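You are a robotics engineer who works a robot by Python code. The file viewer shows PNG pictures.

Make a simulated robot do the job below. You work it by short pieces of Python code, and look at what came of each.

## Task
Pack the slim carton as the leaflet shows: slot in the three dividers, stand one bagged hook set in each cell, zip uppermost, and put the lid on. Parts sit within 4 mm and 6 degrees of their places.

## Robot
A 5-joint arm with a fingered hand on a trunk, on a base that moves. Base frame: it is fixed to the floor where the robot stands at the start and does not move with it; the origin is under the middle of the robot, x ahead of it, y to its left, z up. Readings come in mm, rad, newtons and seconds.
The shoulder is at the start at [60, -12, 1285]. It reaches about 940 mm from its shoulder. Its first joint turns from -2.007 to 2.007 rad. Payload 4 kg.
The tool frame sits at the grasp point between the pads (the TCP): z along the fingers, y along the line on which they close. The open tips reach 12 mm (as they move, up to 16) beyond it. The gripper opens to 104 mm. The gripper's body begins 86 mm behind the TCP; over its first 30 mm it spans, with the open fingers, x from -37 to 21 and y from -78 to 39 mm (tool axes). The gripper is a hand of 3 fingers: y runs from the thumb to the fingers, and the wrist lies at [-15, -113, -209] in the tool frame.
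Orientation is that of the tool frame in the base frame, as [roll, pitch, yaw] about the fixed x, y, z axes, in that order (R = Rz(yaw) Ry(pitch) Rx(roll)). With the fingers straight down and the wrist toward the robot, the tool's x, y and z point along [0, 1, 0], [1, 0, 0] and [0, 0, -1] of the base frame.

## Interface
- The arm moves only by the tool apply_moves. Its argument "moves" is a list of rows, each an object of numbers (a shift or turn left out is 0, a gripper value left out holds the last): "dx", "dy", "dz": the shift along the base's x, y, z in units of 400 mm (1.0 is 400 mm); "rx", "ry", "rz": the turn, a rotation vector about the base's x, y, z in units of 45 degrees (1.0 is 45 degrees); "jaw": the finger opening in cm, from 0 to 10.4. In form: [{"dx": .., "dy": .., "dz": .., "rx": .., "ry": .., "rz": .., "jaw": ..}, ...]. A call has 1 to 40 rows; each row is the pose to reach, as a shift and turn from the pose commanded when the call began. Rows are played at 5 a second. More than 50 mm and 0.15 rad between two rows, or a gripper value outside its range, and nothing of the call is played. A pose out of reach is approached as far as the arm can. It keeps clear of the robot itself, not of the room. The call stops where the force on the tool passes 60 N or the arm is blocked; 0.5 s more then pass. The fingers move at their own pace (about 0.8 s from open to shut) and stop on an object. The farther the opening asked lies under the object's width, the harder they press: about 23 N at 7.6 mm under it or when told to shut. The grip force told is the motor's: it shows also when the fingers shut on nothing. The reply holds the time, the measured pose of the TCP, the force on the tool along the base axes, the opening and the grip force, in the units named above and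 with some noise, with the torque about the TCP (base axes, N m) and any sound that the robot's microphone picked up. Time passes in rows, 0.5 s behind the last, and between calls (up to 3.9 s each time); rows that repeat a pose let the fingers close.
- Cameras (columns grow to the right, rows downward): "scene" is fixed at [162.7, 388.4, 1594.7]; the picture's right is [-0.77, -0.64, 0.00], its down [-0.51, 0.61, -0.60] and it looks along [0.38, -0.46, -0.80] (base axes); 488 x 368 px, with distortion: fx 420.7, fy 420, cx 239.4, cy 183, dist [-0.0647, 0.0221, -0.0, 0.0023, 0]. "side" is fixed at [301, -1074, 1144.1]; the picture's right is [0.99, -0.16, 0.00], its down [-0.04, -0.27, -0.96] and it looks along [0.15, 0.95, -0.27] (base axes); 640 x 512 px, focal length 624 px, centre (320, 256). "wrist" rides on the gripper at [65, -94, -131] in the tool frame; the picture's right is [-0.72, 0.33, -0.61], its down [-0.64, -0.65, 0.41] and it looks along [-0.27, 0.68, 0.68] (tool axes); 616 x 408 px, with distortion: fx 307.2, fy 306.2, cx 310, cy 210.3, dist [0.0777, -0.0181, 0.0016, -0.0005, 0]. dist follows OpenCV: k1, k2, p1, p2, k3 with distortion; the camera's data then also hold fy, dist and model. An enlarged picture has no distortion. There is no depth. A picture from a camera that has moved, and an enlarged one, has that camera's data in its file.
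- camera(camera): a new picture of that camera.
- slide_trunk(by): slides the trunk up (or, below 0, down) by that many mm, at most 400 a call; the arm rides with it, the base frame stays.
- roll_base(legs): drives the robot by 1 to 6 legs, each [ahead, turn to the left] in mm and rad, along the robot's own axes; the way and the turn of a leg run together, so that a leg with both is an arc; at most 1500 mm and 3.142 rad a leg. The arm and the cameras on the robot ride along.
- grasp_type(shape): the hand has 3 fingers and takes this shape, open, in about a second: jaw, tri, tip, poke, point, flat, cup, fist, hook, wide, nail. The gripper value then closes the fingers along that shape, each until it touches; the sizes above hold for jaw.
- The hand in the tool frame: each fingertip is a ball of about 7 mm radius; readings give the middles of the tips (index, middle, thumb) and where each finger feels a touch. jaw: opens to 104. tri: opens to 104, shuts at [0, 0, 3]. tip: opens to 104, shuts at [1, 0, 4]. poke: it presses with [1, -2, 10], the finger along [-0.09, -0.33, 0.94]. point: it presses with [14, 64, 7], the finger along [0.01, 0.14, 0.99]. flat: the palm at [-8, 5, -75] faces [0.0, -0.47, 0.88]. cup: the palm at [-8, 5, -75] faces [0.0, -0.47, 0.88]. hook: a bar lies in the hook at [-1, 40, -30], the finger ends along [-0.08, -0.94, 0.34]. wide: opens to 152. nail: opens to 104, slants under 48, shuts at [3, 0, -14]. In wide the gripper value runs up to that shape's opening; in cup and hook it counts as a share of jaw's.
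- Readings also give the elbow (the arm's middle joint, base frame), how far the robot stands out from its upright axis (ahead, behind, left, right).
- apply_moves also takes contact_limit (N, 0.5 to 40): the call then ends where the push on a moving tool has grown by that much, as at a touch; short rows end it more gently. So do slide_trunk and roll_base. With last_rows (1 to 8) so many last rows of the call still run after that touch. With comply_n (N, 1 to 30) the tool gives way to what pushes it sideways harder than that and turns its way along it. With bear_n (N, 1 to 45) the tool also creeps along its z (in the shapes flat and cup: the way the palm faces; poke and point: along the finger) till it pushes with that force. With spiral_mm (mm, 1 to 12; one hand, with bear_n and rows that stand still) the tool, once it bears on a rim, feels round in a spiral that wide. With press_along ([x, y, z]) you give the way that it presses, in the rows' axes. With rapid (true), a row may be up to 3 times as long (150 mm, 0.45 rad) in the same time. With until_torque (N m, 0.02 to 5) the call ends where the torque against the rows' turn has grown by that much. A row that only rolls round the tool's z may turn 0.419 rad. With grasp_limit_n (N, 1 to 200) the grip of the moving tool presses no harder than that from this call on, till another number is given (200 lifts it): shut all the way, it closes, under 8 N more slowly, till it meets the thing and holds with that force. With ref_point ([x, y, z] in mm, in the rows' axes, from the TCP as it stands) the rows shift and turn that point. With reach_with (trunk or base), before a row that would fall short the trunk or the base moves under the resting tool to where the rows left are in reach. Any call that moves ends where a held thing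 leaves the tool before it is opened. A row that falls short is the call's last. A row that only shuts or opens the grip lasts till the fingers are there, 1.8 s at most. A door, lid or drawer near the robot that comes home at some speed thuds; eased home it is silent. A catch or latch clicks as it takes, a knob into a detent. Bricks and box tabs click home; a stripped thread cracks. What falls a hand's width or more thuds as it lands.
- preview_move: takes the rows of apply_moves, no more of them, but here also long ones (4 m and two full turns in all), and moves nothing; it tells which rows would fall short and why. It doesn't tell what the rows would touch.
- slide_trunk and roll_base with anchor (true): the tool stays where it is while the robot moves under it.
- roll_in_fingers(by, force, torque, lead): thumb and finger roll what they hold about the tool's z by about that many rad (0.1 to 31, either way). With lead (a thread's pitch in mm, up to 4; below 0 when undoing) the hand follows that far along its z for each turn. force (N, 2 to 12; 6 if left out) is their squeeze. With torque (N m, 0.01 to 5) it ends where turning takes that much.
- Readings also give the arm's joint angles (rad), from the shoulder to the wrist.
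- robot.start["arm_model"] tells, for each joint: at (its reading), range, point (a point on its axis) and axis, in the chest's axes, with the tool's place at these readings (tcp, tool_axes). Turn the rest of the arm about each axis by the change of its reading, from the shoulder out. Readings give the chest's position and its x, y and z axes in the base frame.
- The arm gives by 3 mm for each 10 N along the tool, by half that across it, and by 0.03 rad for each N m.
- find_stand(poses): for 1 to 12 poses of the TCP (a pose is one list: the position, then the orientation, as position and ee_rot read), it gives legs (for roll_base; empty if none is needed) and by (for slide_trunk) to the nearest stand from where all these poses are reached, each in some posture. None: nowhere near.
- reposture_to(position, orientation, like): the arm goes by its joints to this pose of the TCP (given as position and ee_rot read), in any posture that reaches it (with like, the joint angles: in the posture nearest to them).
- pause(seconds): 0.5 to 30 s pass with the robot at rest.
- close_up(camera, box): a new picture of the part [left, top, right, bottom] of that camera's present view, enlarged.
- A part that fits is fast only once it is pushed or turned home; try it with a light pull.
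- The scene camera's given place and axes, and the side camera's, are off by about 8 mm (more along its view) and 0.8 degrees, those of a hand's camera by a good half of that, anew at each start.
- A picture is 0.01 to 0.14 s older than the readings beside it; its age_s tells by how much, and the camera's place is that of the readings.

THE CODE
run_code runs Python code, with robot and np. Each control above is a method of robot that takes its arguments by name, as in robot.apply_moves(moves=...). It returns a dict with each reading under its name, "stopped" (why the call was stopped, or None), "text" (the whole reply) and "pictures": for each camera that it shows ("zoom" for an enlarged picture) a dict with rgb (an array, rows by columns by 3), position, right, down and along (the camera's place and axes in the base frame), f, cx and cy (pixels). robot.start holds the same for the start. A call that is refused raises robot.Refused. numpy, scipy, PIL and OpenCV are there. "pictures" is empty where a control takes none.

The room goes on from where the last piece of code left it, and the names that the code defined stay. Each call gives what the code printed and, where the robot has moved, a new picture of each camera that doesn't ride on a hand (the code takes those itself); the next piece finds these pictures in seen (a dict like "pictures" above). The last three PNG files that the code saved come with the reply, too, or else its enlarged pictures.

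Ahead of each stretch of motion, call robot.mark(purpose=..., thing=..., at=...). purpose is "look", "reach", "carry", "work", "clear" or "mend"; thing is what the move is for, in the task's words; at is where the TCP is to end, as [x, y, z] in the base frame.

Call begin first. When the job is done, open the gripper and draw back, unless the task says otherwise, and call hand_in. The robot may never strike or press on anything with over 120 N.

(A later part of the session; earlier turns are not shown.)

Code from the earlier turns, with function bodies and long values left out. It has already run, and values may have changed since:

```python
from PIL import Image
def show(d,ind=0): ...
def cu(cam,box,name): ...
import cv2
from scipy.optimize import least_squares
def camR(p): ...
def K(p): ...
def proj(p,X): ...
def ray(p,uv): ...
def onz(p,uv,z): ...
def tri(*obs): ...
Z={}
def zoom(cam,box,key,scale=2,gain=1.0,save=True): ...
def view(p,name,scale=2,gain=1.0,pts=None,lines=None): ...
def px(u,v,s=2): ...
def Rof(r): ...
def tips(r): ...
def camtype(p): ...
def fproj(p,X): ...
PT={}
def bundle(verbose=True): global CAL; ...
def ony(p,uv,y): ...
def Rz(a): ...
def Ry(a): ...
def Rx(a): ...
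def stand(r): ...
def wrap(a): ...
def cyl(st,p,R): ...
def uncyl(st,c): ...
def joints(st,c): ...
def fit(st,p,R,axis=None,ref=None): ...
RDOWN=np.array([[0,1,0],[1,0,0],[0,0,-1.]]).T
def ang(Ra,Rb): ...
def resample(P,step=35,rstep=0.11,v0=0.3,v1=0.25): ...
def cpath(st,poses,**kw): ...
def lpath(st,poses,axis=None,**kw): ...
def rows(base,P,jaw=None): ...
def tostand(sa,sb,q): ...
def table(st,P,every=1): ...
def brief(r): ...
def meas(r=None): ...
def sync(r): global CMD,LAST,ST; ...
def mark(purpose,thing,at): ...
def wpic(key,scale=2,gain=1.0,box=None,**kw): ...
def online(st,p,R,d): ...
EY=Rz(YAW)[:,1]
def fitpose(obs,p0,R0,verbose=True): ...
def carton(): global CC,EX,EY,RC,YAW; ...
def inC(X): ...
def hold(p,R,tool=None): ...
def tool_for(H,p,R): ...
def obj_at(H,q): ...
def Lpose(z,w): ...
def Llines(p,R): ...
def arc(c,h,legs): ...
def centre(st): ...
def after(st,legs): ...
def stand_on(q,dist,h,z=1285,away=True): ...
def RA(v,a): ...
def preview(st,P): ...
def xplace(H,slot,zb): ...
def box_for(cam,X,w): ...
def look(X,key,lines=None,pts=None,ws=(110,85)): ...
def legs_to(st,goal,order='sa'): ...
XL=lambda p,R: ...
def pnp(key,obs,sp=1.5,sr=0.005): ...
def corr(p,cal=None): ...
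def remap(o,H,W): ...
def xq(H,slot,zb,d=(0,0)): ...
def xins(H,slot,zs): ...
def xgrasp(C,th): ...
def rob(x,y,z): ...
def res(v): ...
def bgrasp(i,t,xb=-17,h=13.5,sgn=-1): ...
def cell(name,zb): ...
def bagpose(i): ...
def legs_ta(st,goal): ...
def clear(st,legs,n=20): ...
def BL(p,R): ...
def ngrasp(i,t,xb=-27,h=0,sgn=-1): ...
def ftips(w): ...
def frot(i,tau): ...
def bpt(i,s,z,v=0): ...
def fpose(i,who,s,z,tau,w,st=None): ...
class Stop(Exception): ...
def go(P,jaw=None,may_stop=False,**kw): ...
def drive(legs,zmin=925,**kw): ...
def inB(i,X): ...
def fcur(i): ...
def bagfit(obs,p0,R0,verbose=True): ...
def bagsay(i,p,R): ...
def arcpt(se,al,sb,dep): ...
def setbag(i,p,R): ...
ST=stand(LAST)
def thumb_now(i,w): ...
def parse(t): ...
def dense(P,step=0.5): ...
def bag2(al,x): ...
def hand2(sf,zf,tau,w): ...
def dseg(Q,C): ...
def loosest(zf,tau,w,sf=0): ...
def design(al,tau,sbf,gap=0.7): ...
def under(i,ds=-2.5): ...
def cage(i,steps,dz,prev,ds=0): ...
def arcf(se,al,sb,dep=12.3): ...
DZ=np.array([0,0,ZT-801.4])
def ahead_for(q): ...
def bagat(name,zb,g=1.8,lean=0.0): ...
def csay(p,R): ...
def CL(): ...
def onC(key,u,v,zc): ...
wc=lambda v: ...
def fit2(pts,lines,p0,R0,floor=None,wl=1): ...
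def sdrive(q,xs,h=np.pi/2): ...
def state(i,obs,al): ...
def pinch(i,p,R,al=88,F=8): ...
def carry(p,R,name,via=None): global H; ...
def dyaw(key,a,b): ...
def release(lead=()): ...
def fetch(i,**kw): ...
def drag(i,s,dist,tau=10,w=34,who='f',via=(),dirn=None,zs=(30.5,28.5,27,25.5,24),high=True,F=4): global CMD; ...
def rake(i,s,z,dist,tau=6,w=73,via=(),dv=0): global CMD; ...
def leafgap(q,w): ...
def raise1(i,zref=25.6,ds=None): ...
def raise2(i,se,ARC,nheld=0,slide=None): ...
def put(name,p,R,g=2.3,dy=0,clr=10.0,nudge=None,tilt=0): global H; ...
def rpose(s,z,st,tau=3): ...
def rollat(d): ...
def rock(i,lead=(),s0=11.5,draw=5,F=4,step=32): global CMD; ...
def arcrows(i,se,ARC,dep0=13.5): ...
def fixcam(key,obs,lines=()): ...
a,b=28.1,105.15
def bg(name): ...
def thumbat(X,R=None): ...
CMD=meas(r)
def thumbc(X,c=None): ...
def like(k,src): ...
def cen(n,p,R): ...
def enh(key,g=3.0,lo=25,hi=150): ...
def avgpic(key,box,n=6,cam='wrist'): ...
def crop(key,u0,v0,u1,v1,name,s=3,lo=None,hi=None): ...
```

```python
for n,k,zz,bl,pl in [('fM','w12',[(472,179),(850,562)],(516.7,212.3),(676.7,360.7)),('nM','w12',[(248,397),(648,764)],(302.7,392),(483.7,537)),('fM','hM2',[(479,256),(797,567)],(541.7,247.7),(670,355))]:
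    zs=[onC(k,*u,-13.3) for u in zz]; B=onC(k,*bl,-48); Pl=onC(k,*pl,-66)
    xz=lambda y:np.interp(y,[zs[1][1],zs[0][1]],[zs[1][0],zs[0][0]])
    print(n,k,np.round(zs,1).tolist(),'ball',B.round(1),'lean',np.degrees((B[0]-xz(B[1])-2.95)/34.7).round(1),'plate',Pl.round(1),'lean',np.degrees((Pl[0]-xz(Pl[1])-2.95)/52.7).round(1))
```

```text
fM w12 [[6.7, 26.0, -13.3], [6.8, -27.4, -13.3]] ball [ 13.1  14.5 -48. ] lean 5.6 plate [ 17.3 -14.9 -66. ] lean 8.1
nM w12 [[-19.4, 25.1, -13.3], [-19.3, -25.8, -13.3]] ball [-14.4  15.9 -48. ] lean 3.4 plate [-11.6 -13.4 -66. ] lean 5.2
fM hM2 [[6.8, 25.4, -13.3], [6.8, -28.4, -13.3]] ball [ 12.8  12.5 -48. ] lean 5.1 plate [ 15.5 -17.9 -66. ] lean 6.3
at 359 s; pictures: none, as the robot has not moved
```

```python
TH=np.array([-0.2,-37.5,3.0])
def padpose(X,tau=48):
    W=wc(X)+DZ
    def f(v):
        p_,R_=uncyl(ST,v); y=R_[:,1]
        return np.r_[p_+R_@TH-W,100*(y@EY),100*(-y[2]-np.sin(np.radians(tau)))]
    c=least_squares(f,[-0.3,520,1120,3.3,-0.3],x_scale=[.002,1,1,.01,.01]).x; return uncyl(ST,c),c
NAIL=[np.array([s*4.8,y,z]) for s in(1,-1) for y,z in((-3.9,9.4),(-7.4,2.5))]
for X in ([9.4,-8,3.2],[16.5,-8,3.2],[9.4,-76,3.2]):
    q,c=padpose(X); print(c.round(2),'side tilt',np.degrees(np.arcsin(q[1][2,0])).round(1),'fingers',[inC(q[0]-DZ+q[1]@t).round() for t in ftips(58)[:2]],'nail',[inC(q[0]-DZ+q[1]@(TH+n)).round(1) for n in NAIL[::2]],'cam',inC(q[0]+q[1]@[65,-94,-131]).round())
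q,c=padpose([8.8,-8,7.0])
P=cpath(ST,[CMD,padpose([6,-10,32],44)[0],padpose([8.5,-8,14])[0],q],step=20,rstep=0.1)
J=np.interp(np.arange(len(P)),[0,len(P)*.5],[80,58])
for x,j in zip(P,J): print([inC(x[0]-DZ+x[1]@t).round() for t in ftips(j)])
preview(ST,P)
```

```text
[  -0.25  556.44 1095.9     3.34   -0.27] side tilt 3.1 fingers [array([ 58.,  -2., -52.]), array([ 57., -19., -53.])] nail [array([ 0.1, -2.5,  0.1]), array([ -0.5, -12. ,  -0.4])] cam [ 75.  46. 136.]
[  -0.25  563.13 1095.93    3.34   -0.27] side tilt 3.0 fingers [array([ 65.,  -2., -52.]), array([ 64., -19., -53.])] nail [array([ 7.2, -2.5,  0.1]), array([  6.6, -12. ,  -0.4])] cam [ 82.  46. 136.]
[  -0.37  583.83 1095.13    3.35   -0.37] side tilt 4.3 fingers [array([ 59., -70., -51.]), array([ 57., -87., -53.])] nail [array([  0.2, -70.2,   0.2]), array([ -0.6, -79.7,  -0.5])] cam [ 76. -26. 137.]
[array([ 64., -13.,  27.]), array([ 65., -30.,  29.]), array([-23., -24.,  65.])]
[array([ 63., -12.,  23.]), array([ 64., -29.,  24.]), array([-17., -22.,  63.])]
[array([ 62., -10.,  15.]), array([ 63., -27.,  16.]), array([-11., -19.,  58.])]
[array([61., -8.,  6.]), array([ 61., -25.,   6.]), array([ -4., -16.,  52.])]
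[array([60., -6., -5.]), array([ 59., -23.,  -5.]), array([  2., -13.,  43.])]
[array([ 59.,  -4., -18.]), array([ 58., -21., -18.]), array([  6., -10.,  33.])]
[array([ 57.,  -2., -31.]), array([ 56., -19., -31.]), array([ 8., -8., 23.])]
[array([ 57.,  -2., -41.]), array([ 56., -19., -42.]), array([ 9., -8., 13.])]
[array([ 58.,  -2., -48.]), array([ 56., -19., -49.]), array([ 9., -8.,  7.])]
1 lead rows; every row is in reach
at 359 s; pictures: scene, side
```

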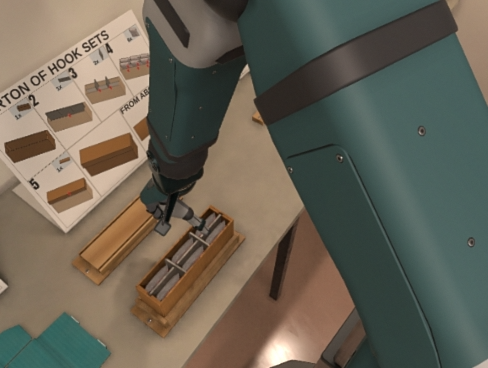

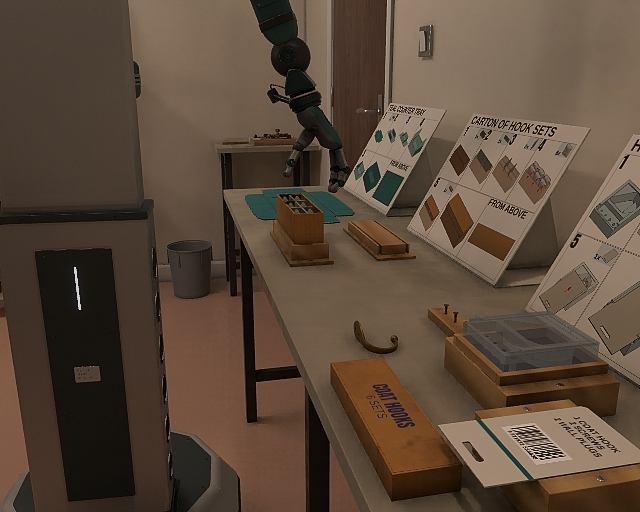

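```python
mark('mend','bagged hook set',q[0])
r=go(P,J,quiet=True); print(r['force'],r.get('touch'),r['fingertips'],[inC(t-DZ).round(1) for t in tips(r)])
look(wc([12,-8,-5]),'h',ws=(60,70),pts=[t-DZ for t in tips(r)])
wpic('hw',gain=1.6,box=[130,210,400,400])
```

```text
[-0.3, 0.6, 0.3] None [[5.9, 37.0, 5.7], [-10.9, 36.3, 4.1], [0.0, -37.1, 3.2]] [array([ 57.7,  -2.5, -51.5]), array([ 57.5, -19.4, -50.8]), array([ 9.6, -8.7,  4.9])]
at 361 s; pictures: scene, side, hi.png, hc.png, hw.png
```

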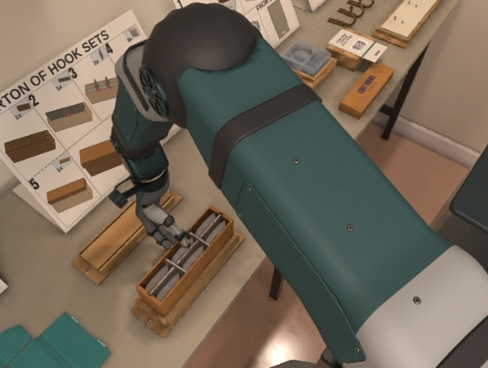

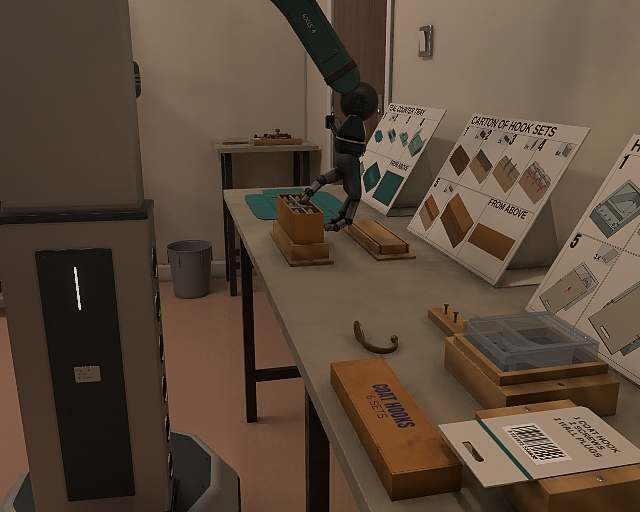

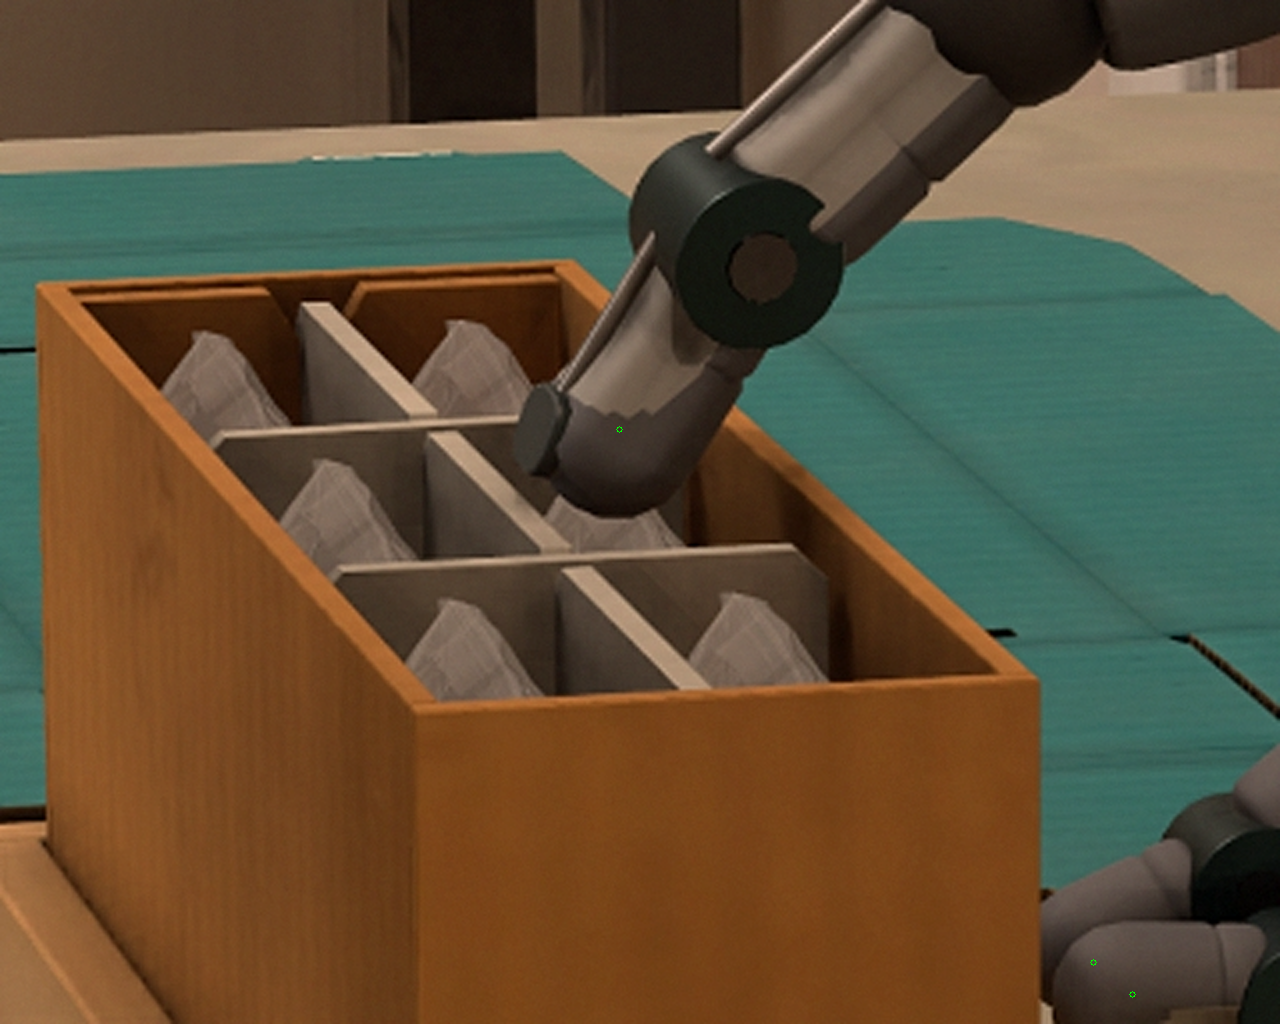

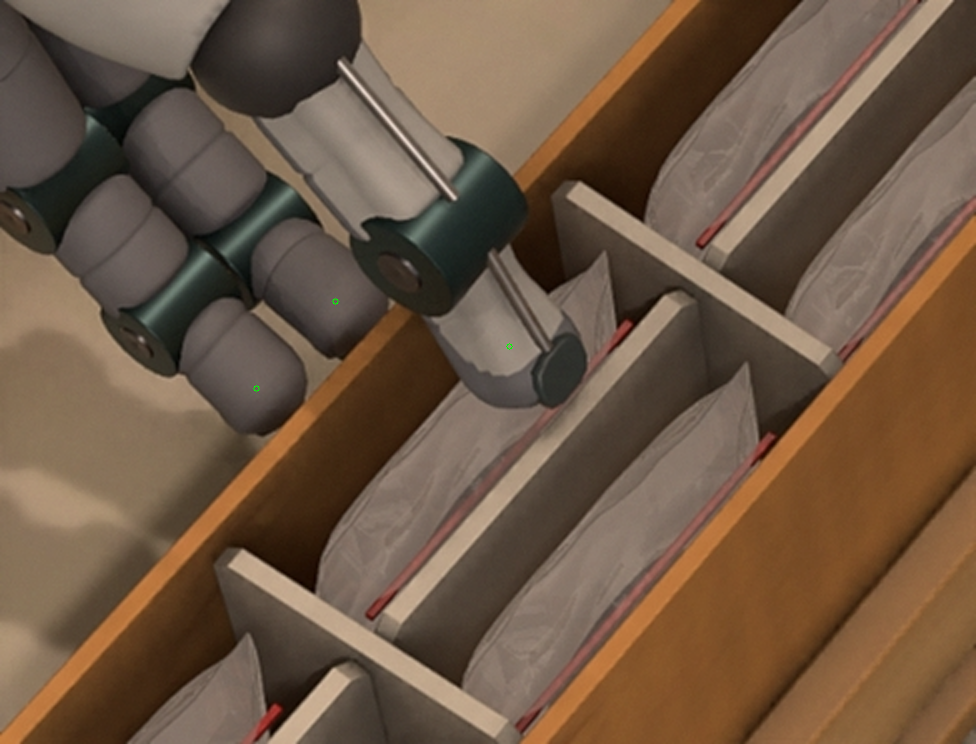

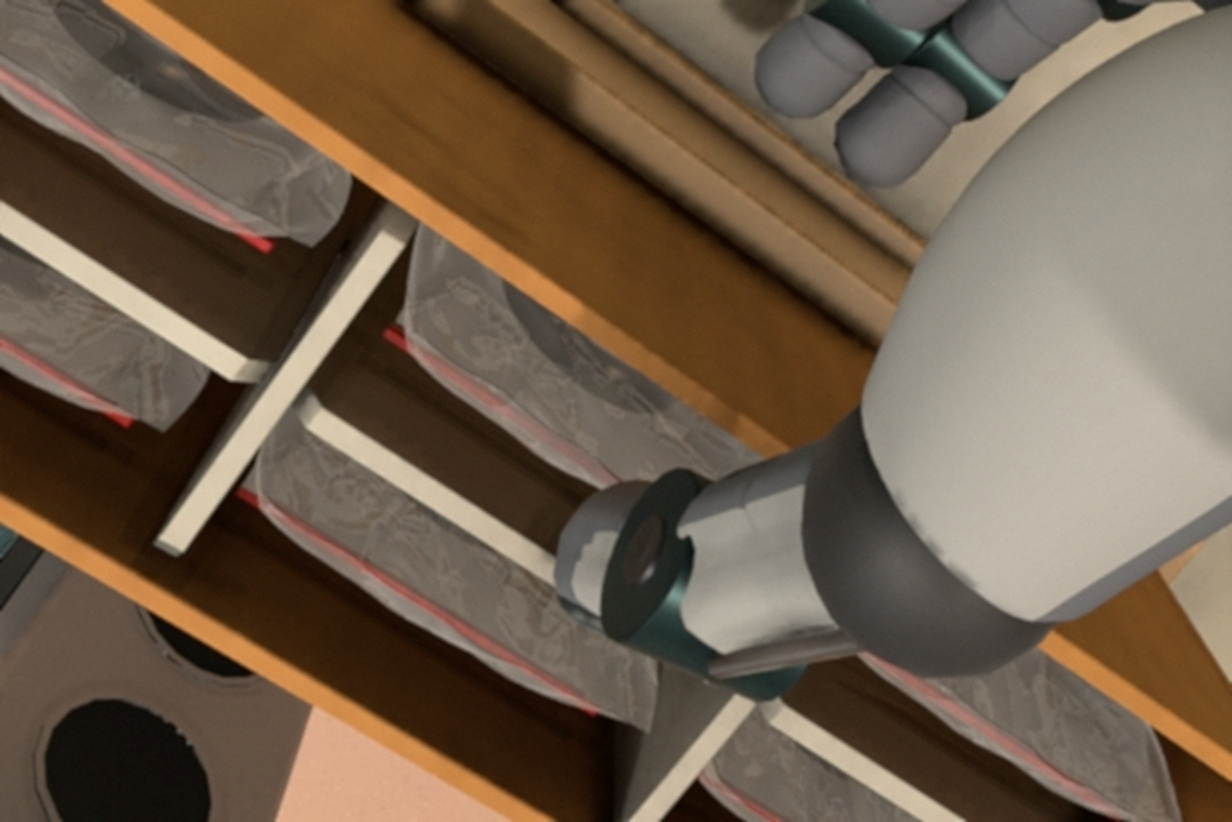

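```python
def stroke(X0,dx=6.8,dy=1.2):
    X0=np.array(X0,float)
    S=[(0,0,-1),(0,0,-1.8),(0,0,-1.8),(0,0,-1.8)]+[(dx*u,dy*v,-1.8) for u,v in((.12,0),(.33,0),(.56,0),(.78,.1),(.94,.45),(1,.8),(1,1))]
    P=[padpose(X0+s)[0] for s in S]
    r=go(P,bear_n=2.5,press_along=[0,0,-1],quiet=True,may_stop=True)
    print(r['stopped'],r['force'],r.get('touch'),[inC(t-DZ).round(1) for t in tips(r)]); return r
r=stroke([8.8,-8,7.0]); CMD=meas(r)
look(wc([12,-8,-5]),'h',ws=(60,70),pts=[t-DZ for t in tips(r)])
wpic('hw',gain=1.6,box=[130,210,400,400])
```

```text
None [0.0, 0.3, 3.2] [None, None, [0.2, -31.1, 3.7]] [array([ 64.4,  -1. , -53.3]), array([ 64. , -18.4, -53.6]), array([15.9, -7.9,  3.3])]
at 364 s; pictures: scene, side, hi.png, hc.png, hw.png
```

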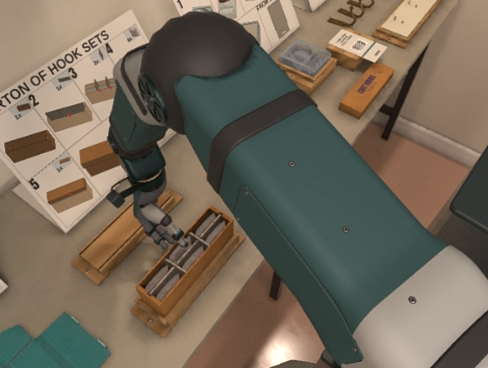

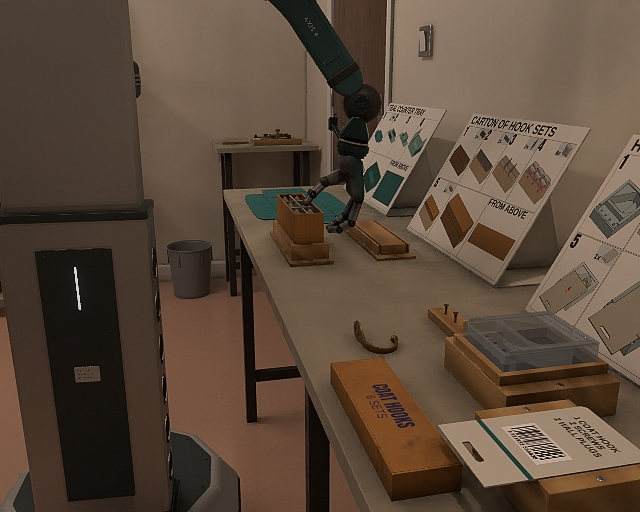

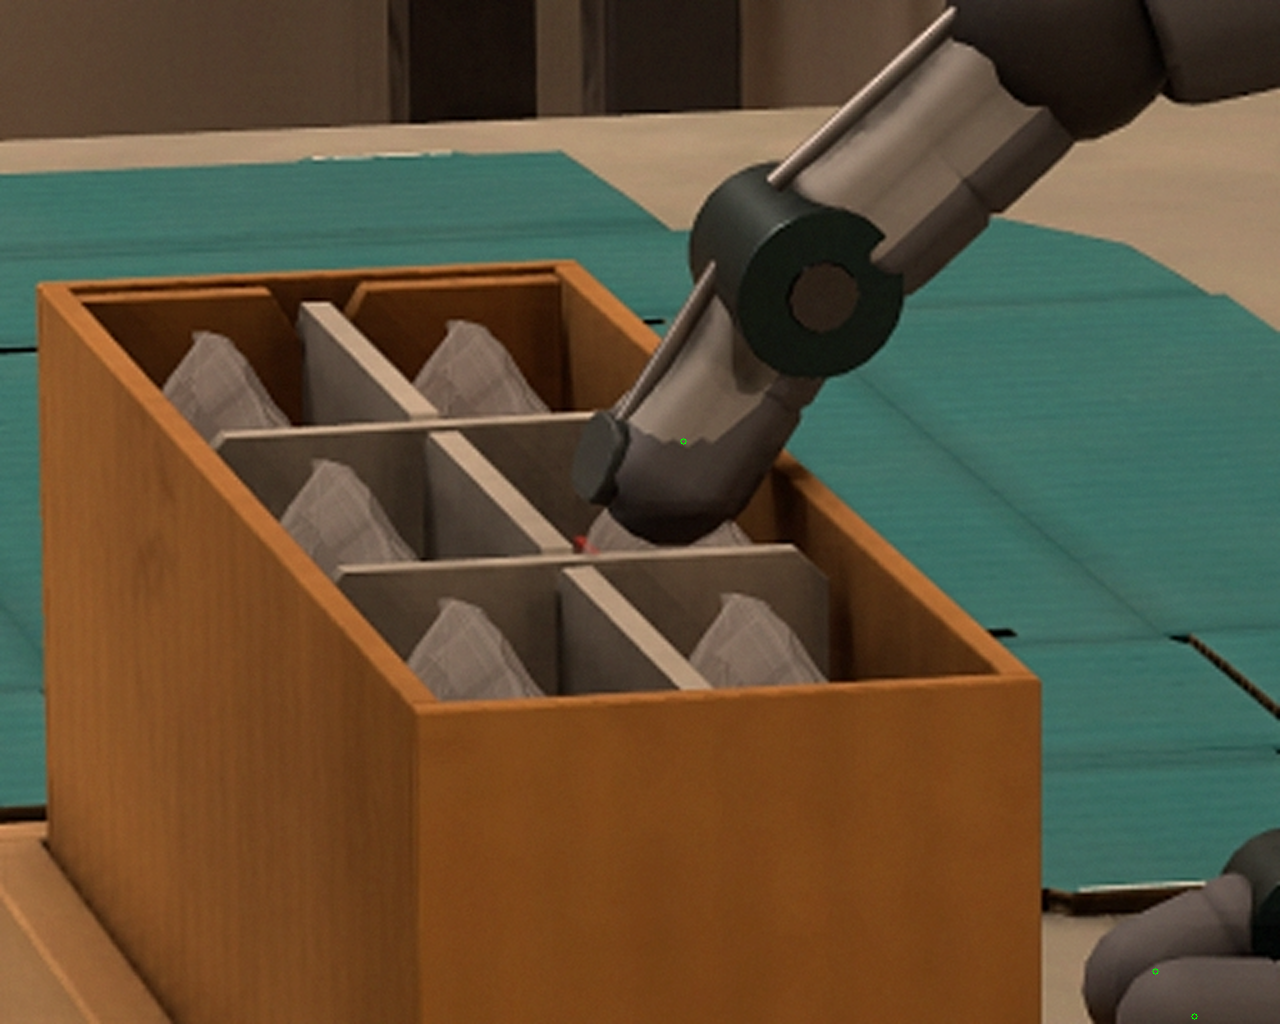

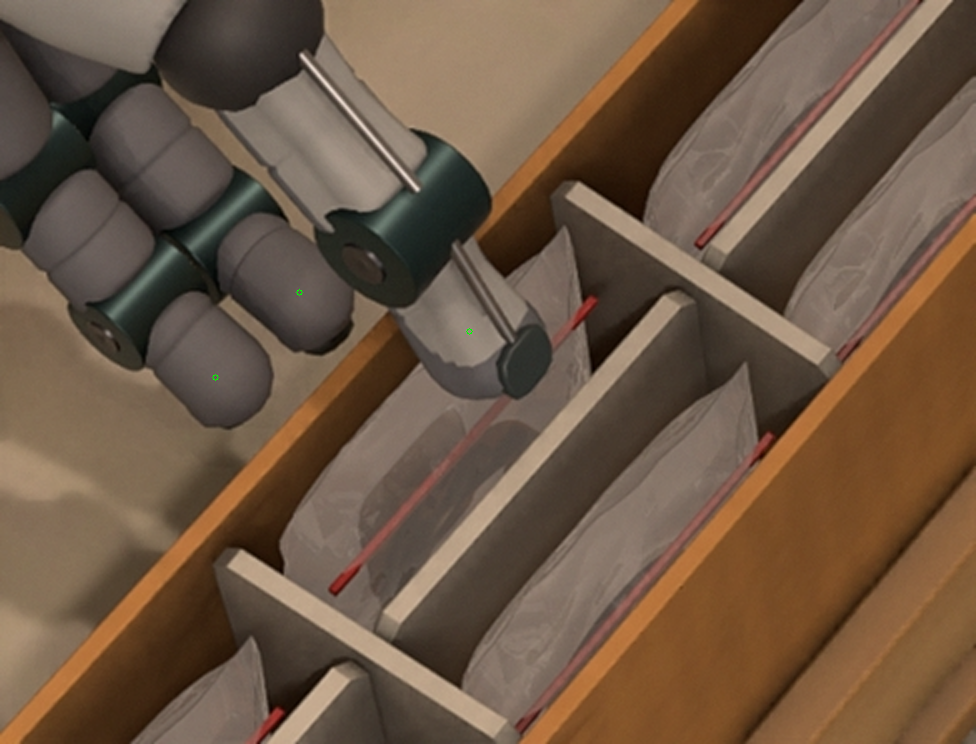

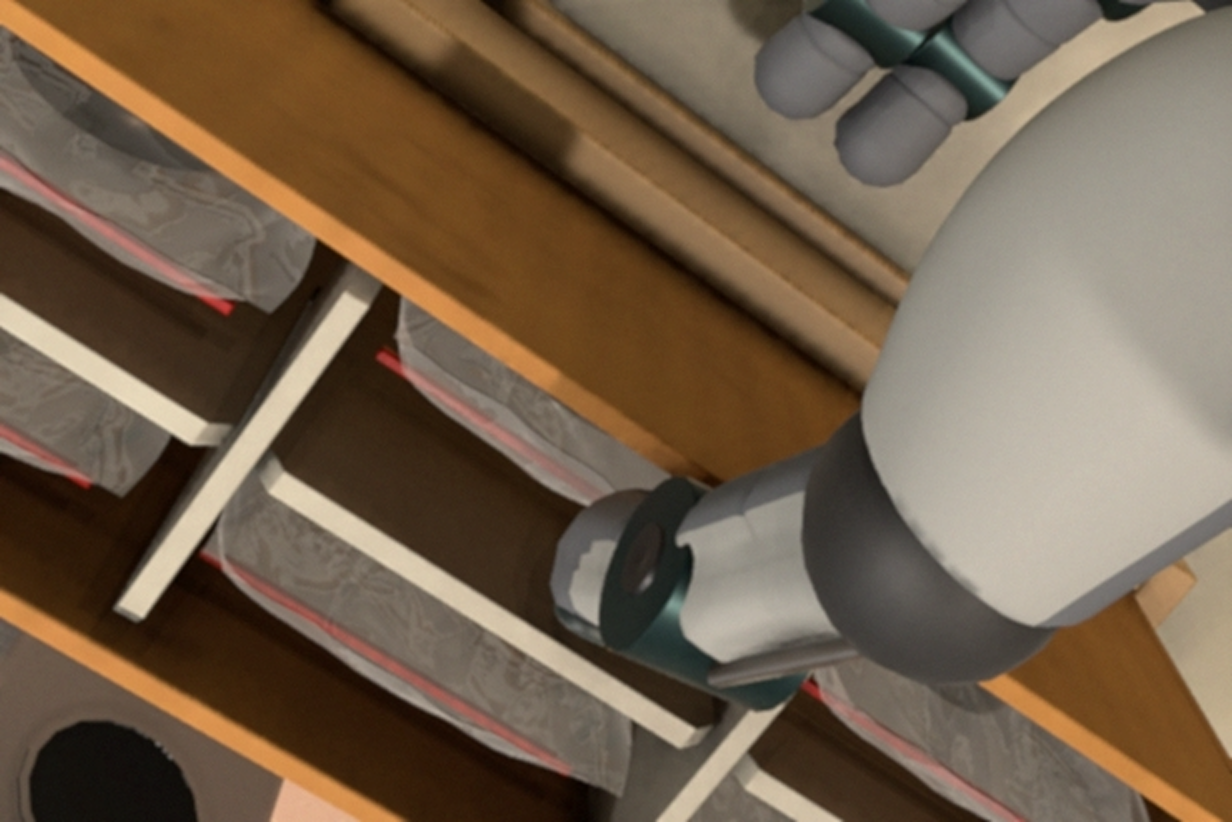

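```python
for n,u in (('before',(629,323)),('before',(370,615)),('now',(596,299)),('now',(333,592))): print(n,onC('hc',*u,-13.3).round(1))
print('long divider',onC('hc',384,620,-1.8).round(1),onC('hc',675,295,-1.8).round(1),'far wall in',onC('hc',700,1,0).round(1),onC('hc',22,742,0).round(1))
```

```text
before [  6.3 -27.4 -13.3]
before [  6.3  25.8 -13.3]
now [ 12.2 -27.6 -13.3]
now [ 12.4  26.1 -13.3]
long divider [-0.2 28.6 -1.8] [ -0.6 -30.   -1.8] far wall in [ 24.8 -66.8   0. ] [25.  68.8  0. ]
at 364 s; pictures: none, as the robot has not moved
```

```python
t0=inC(CMD[0]+CMD[1]@TH-DZ)
P=[padpose(t0+s)[0] for s in ((0.7,0.2,-.6),(1.2,0.9,-.6),(1.5,1.7,-.6),(1.6,2.0,-.6))]
r=go(P,bear_n=2.5,press_along=[0,0,-1],quiet=True,may_stop=True); CMD=meas(r)
print(r['stopped'],r['force'],r.get('touch'),[inC(t-DZ).round(1) for t in tips(r)])
zoom('scene',box_for('scene',wc([12,-8,-5]),70),'k1',save=False); view(Z['k1'],'k1',2,1.3)
t0=inC(CMD[0]+CMD[1]@TH-DZ)
q=padpose([9.0,-76,7.3])[0]; mark('mend','bagged hook set',q[0])
P=cpath(ST,[CMD,padpose(t0+[-2,0,7])[0],padpose([11,-40,19])[0],padpose([9,-73,13])[0],q],step=18)
r=go(P,quiet=True); print(r['force'],r.get('touch'),[inC(t-DZ).round(1) for t in tips(r)])
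look(wc([12,-45,-5]),'h',ws=(60,90),pts=[t-DZ for t in tips(r)])
wpic('hw',gain=1.6,box=[30,140,400,400])
```

```text
None [-1.4, -1.6, 2.6] [None, None, [-1.2, -31.4, 3.2]] [array([ 65.3,   0.8, -53.2]), array([ 64.9, -16.6, -53.5]), array([17.4, -7.1,  3.1])]
[0.1, 0.1, -0.9] None [array([ 57.8, -69.4, -48.3]), array([ 56.9, -86.8, -49. ]), array([  8.7, -75.2,   6.6])]
at 367 s; pictures: scene, side, hi.png, hc.png, hw.png
```

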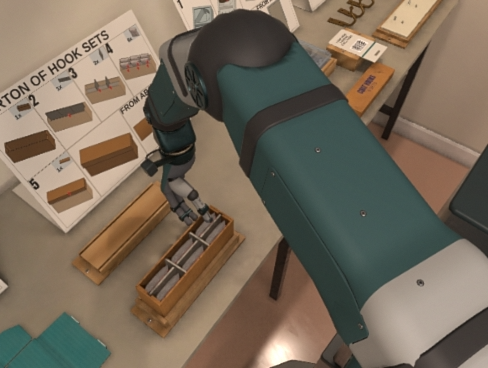

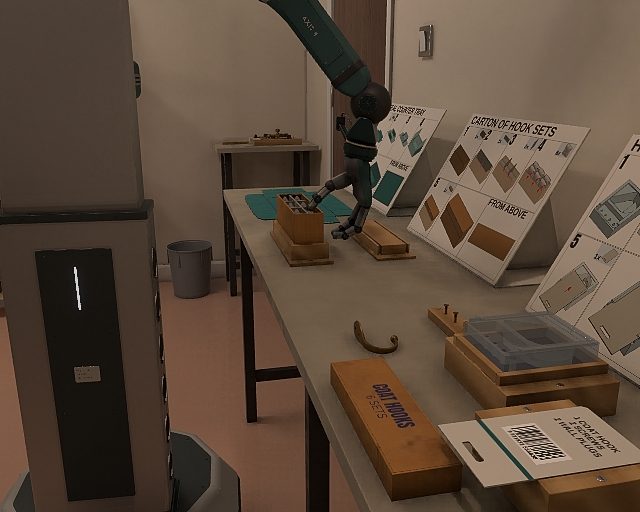

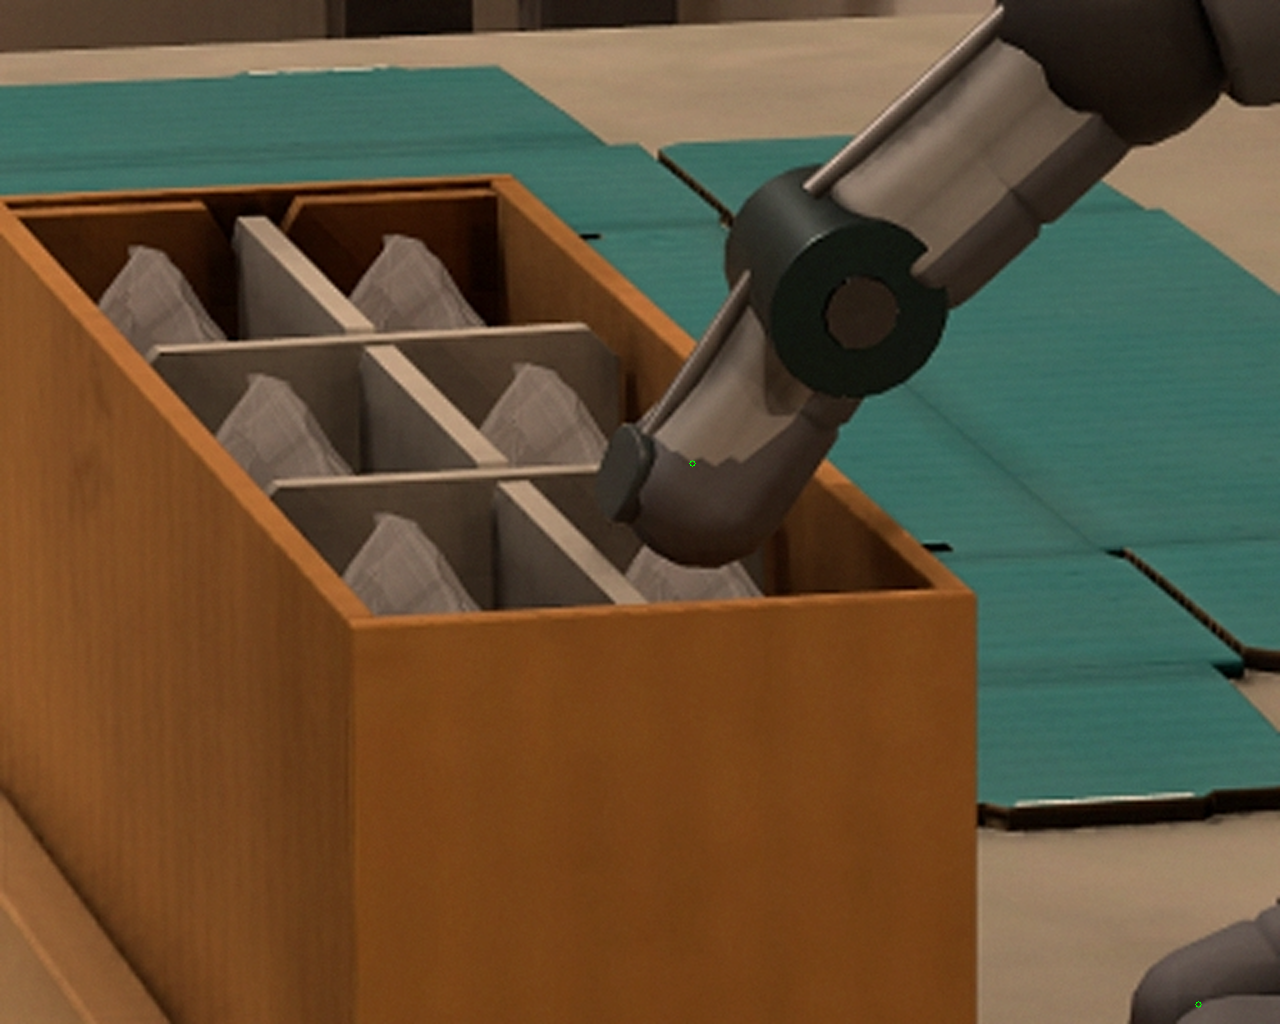

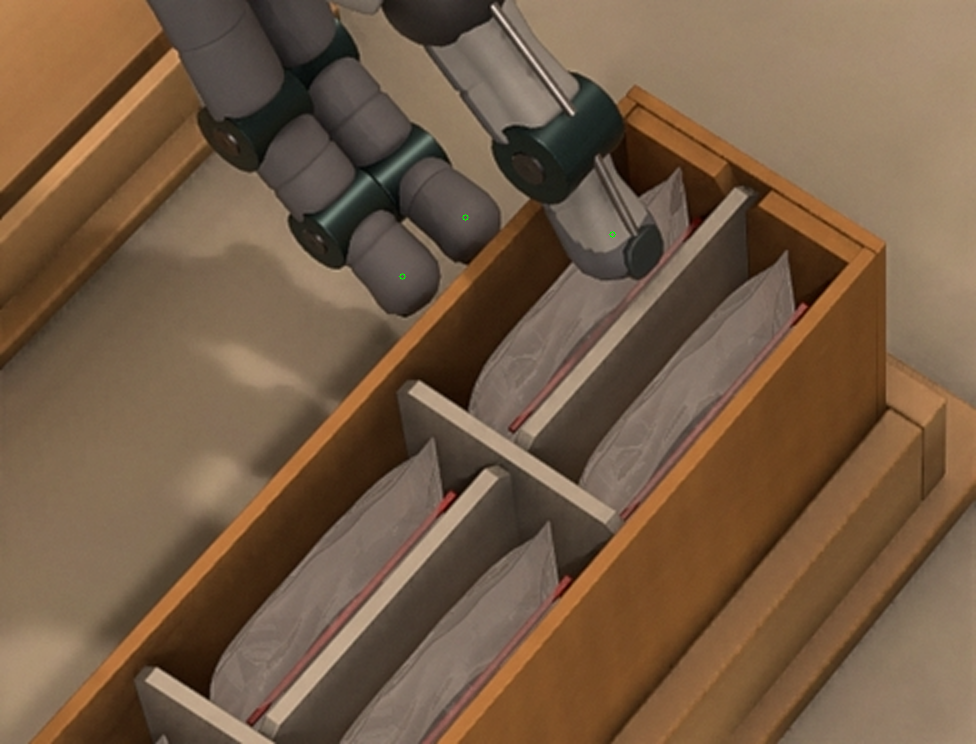

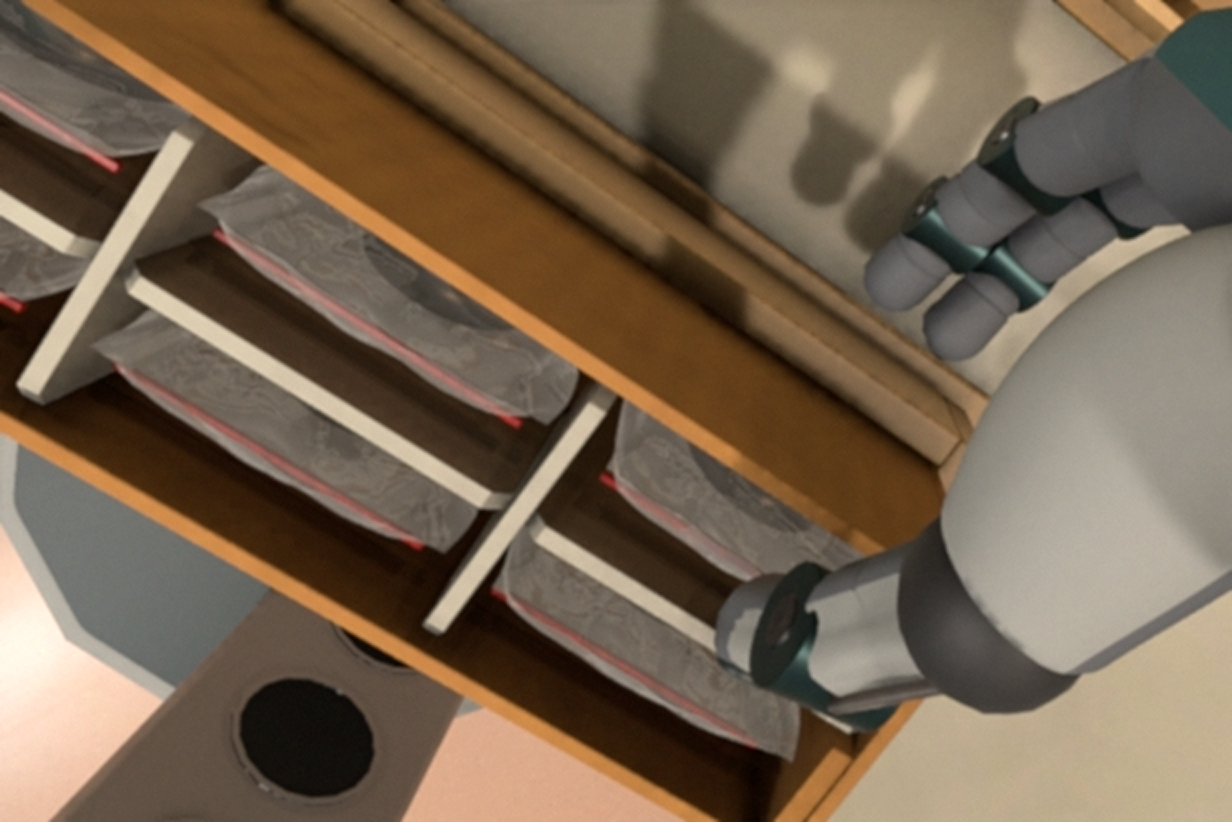

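```python
print('fM now',onC('hc',453,493,-13.3).round(1),onC('hc',251,723,-13.3).round(1),'fR',onC('hc',700,218,-13.3).round(1),onC('hc',511,430,-13.3).round(1))
print('long',onC('hc',268,725,-1.8).round(1),onC('hc',490,470,-1.8).round(1),'corner',onC('hc',634,85,0).round(1),onC('hc',886,245,0).round(1))
view(Z['k1'],'k1',2,1.3)
wpic('w3',box=[60,170,250,310]); enh('w3',lo=25,hi=110)
```

```text
fM now [  6.7 -26.7 -13.3] [  6.4  26.8 -13.3] fR [  6.2 -96.3 -13.3] [  6.4 -42.3 -13.3]
long [-0.7 28.9 -1.8] [ -0.3 -29.6  -1.8] corner [  27.7 -105.3    0. ] [ -29.1 -105.     0. ]
at 367 s; pictures: k1.png, w3.png
```

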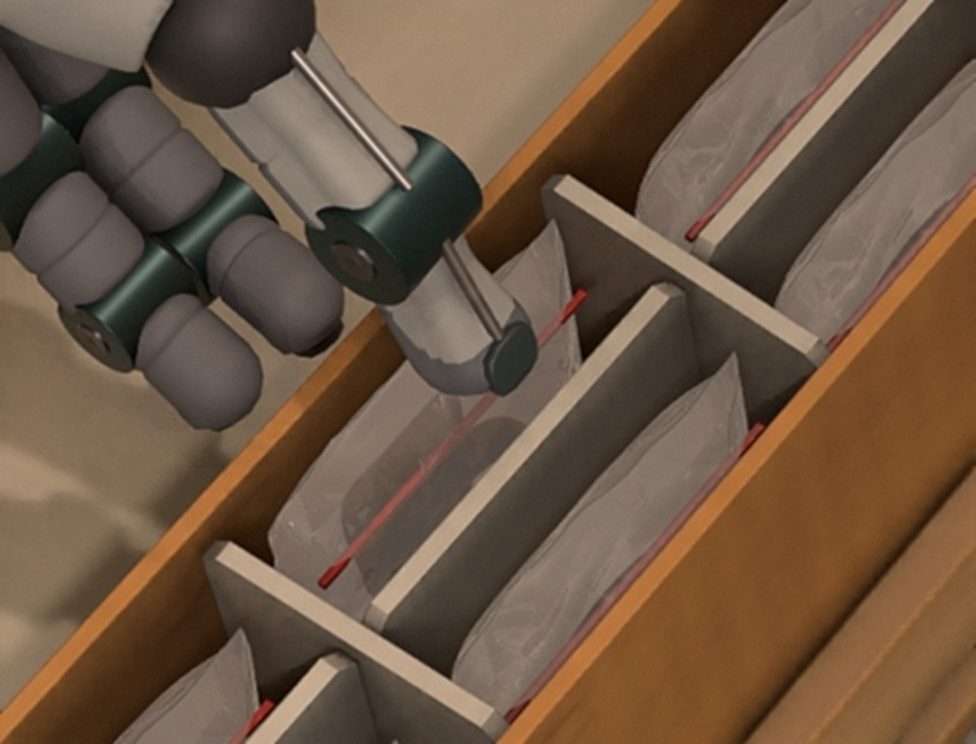

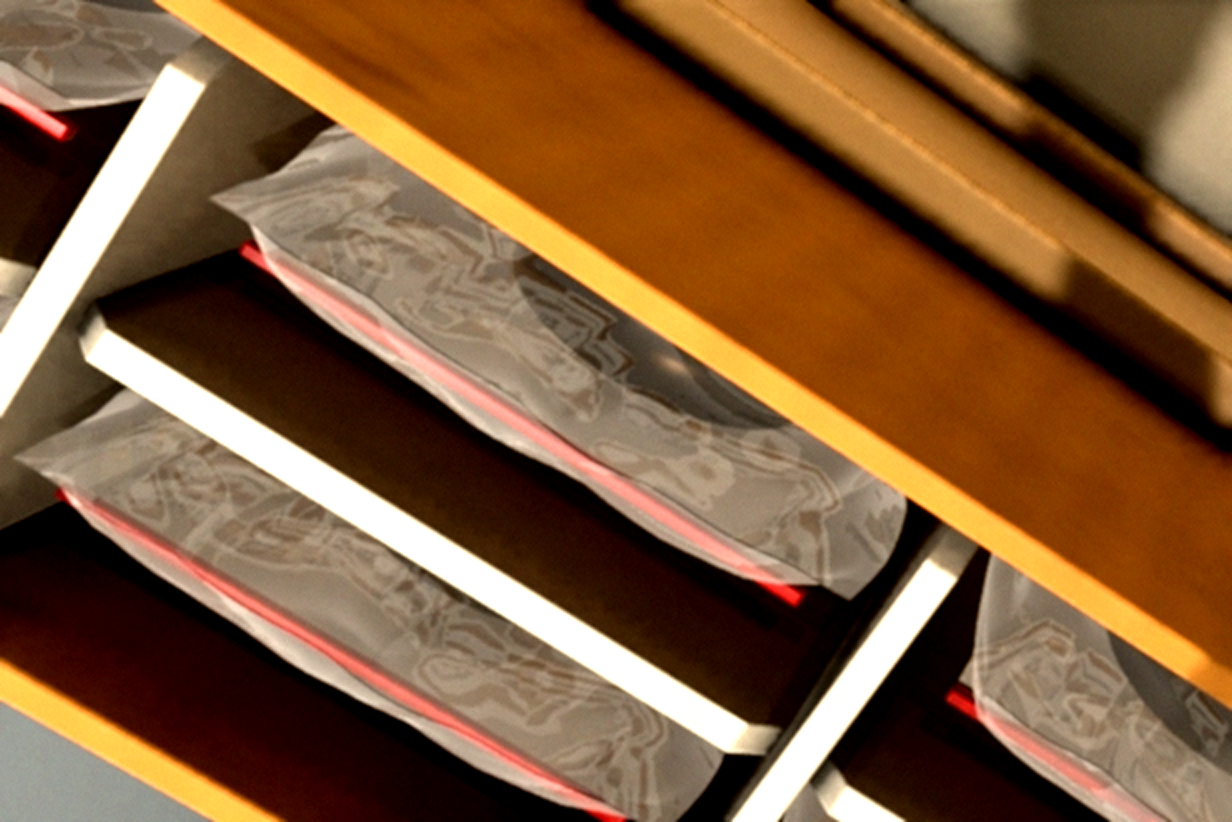

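```python
X0=np.array([9.0,-76,7.3])
S=[(0.3,0,-1.6),(0.5,0,-3),(0.5,0,-3.2),(0.5,0,-3.2)]+[(x,y,-3.2) for x,y in((1.4,0),(2.9,0),(4.5,0.2),(6.0,0.7),(7.2,1.5),(7.9,2.3),(8.2,2.9))]
r=go([padpose(X0+s)[0] for s in S],bear_n=2.5,press_along=[0,0,-1],quiet=True,may_stop=True); CMD=meas(r)
print(r['stopped'],r['force'],r.get('touch'),[inC(t-DZ).round(1) for t in tips(r)])
look(wc([12,-45,-5]),'h',ws=(0,90))
```

```text
None [-1.1, -1.1, 4.6] [None, None, [-1.7, -33.4, 6.1]] [array([ 65.1, -66.4, -53.7]), array([ 64.2, -83.8, -54.4]), array([ 15.9, -74. ,   2.7])]
at 369 s; pictures: scene, side, hc.png
```

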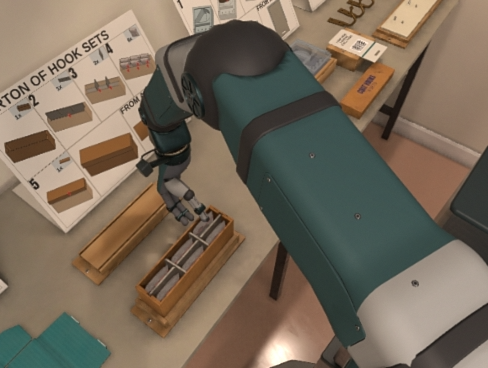

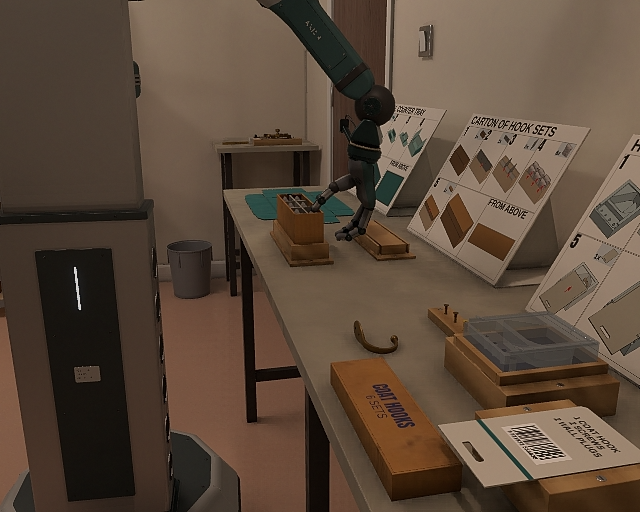

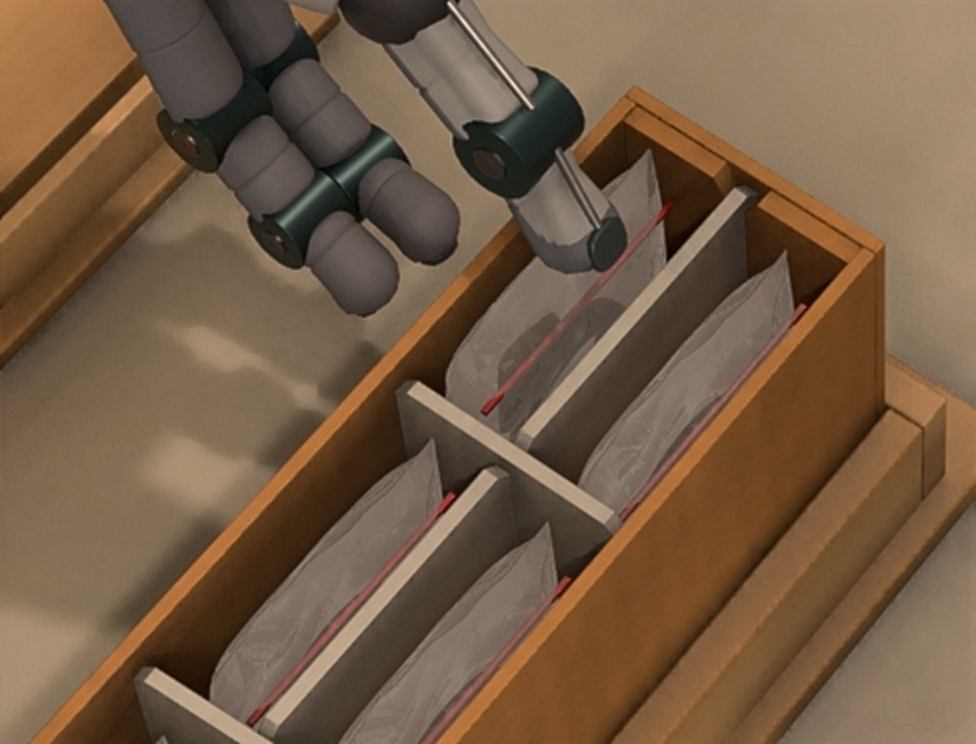

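```python
print('fR',onC('hc',671,203,-13.3).round(1),onC('hc',484,412,-13.3).round(1),'corner',onC('hc',633,85,0).round(1))
```

```text
fR [ 12.4 -95.7 -13.3] [ 12.4 -42.2 -13.3] corner [  27.9 -105.2    0. ]
at 369 s; pictures: none, as the robot has not moved
```

```python
t0=inC(CMD[0]+CMD[1]@TH-DZ)
P=[padpose(t0+s)[0] for s in ((0.5,0.5,-.6),(0.9,1.4,-.6),(1.1,2.2,-.6),(1.2,2.6,-.6))]
r=go(P,bear_n=2.5,press_along=[0,0,-1],quiet=True,may_stop=True); CMD=meas(r)
print(r['stopped'],r['force'],r.get('touch'),[inC(t-DZ).round(1) for t in tips(r)])
t0=inC(CMD[0]+CMD[1]@TH-DZ)
LP=np.mean([PT['lid_top_'+k] for k in('mp','pp','mm','pm')],0); e=(PT['lid_top_mp']+PT['lid_top_pp']-PT['lid_top_mm']-PT['lid_top_pm']); LYAW=np.arctan2(-e[0],e[1]); print(LP,np.degrees(LYAW))
q=fit(ST,wc([22,-92,62])+DZ,Rz(-0.35)@RDOWN,axis=[0,0,1])[:2]
P=cpath(ST,[CMD,padpose(t0+[-2,0,8])[0],padpose(t0+[-6,-4,40],36)[0],q],step=25)
J=np.interp(np.arange(len(P)),[2,len(P)-1],[58,84])
for x,j in zip(P,J): print([inC(x[0]-DZ+x[1]@t).round().tolist() for t in ftips(j)])
assert all(inC(x[0]-DZ+x[1]@t)[0]>44 or inC(x[0]-DZ+x[1]@t)[2]>14 for x,j in zip(P,J) for t in ftips(j)[:2])
mark('clear','bagged hook set',q[0])
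r=go(P,J,quiet=True); print(r['force'],r['position'])
look(wc([0,-20,0]),'h',ws=(62,125))
wpic('hw',gain=1.6,box=[30,110,400,400])
```

```text
None [-1.1, -2.2, 4.5] [None, None, [-1.2, -32.1, 6.3]] [array([ 67.8, -63.7, -53.1]), array([ 67.1, -81.1, -53.8]), array([ 19.5, -72.7,   3.3])]
[ 458.907 -528.712  827.702] 4.065914661841506
[[66.0, -64.0, -42.0], [64.0, -81.0, -43.0], [17.0, -70.0, 12.0]]
[[66.0, -65.0, -24.0], [65.0, -82.0, -25.0], [15.0, -71.0, 28.0]]
[[69.0, -67.0, -9.0], [69.0, -84.0, -9.0], [14.0, -74.0, 39.0]]
[[74.0, -69.0, -2.0], [73.0, -86.0, -1.0], [12.0, -74.0, 42.0]]
[[76.0, -72.0, 2.0], [75.0, -89.0, 3.0], [9.0, -74.0, 42.0]]
[[77.0, -77.0, 8.0], [76.0, -94.0, 10.0], [4.0, -74.0, 43.0]]
[[77.0, -82.0, 15.0], [75.0, -99.0, 17.0], [-0.0, -74.0, 44.0]]
[[77.0, -88.0, 23.0], [73.0, -105.0, 25.0], [-5.0, -74.0, 46.0]]
[[75.0, -94.0, 32.0], [69.0, -110.0, 33.0], [-9.0, -73.0, 49.0]]
[[72.0, -100.0, 41.0], [66.0, -116.0, 42.0], [-13.0, -71.0, 52.0]]
[[70.0, -105.0, 49.0], [62.0, -120.0, 49.0], [-17.0, -70.0, 55.0]]
[[68.0, -109.0, 54.0], [60.0, -123.0, 54.0], [-19.0, -69.0, 58.0]]
[[68.0, -111.0, 58.0], [59.0, -126.0, 58.0], [-21.0, -67.0, 59.0]]
[0.1, -0.1, -0.4] [494.1, 95.3, 939.6]
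at 373 s; pictures: scene, side, hi.png, hc.png, hw.png
```

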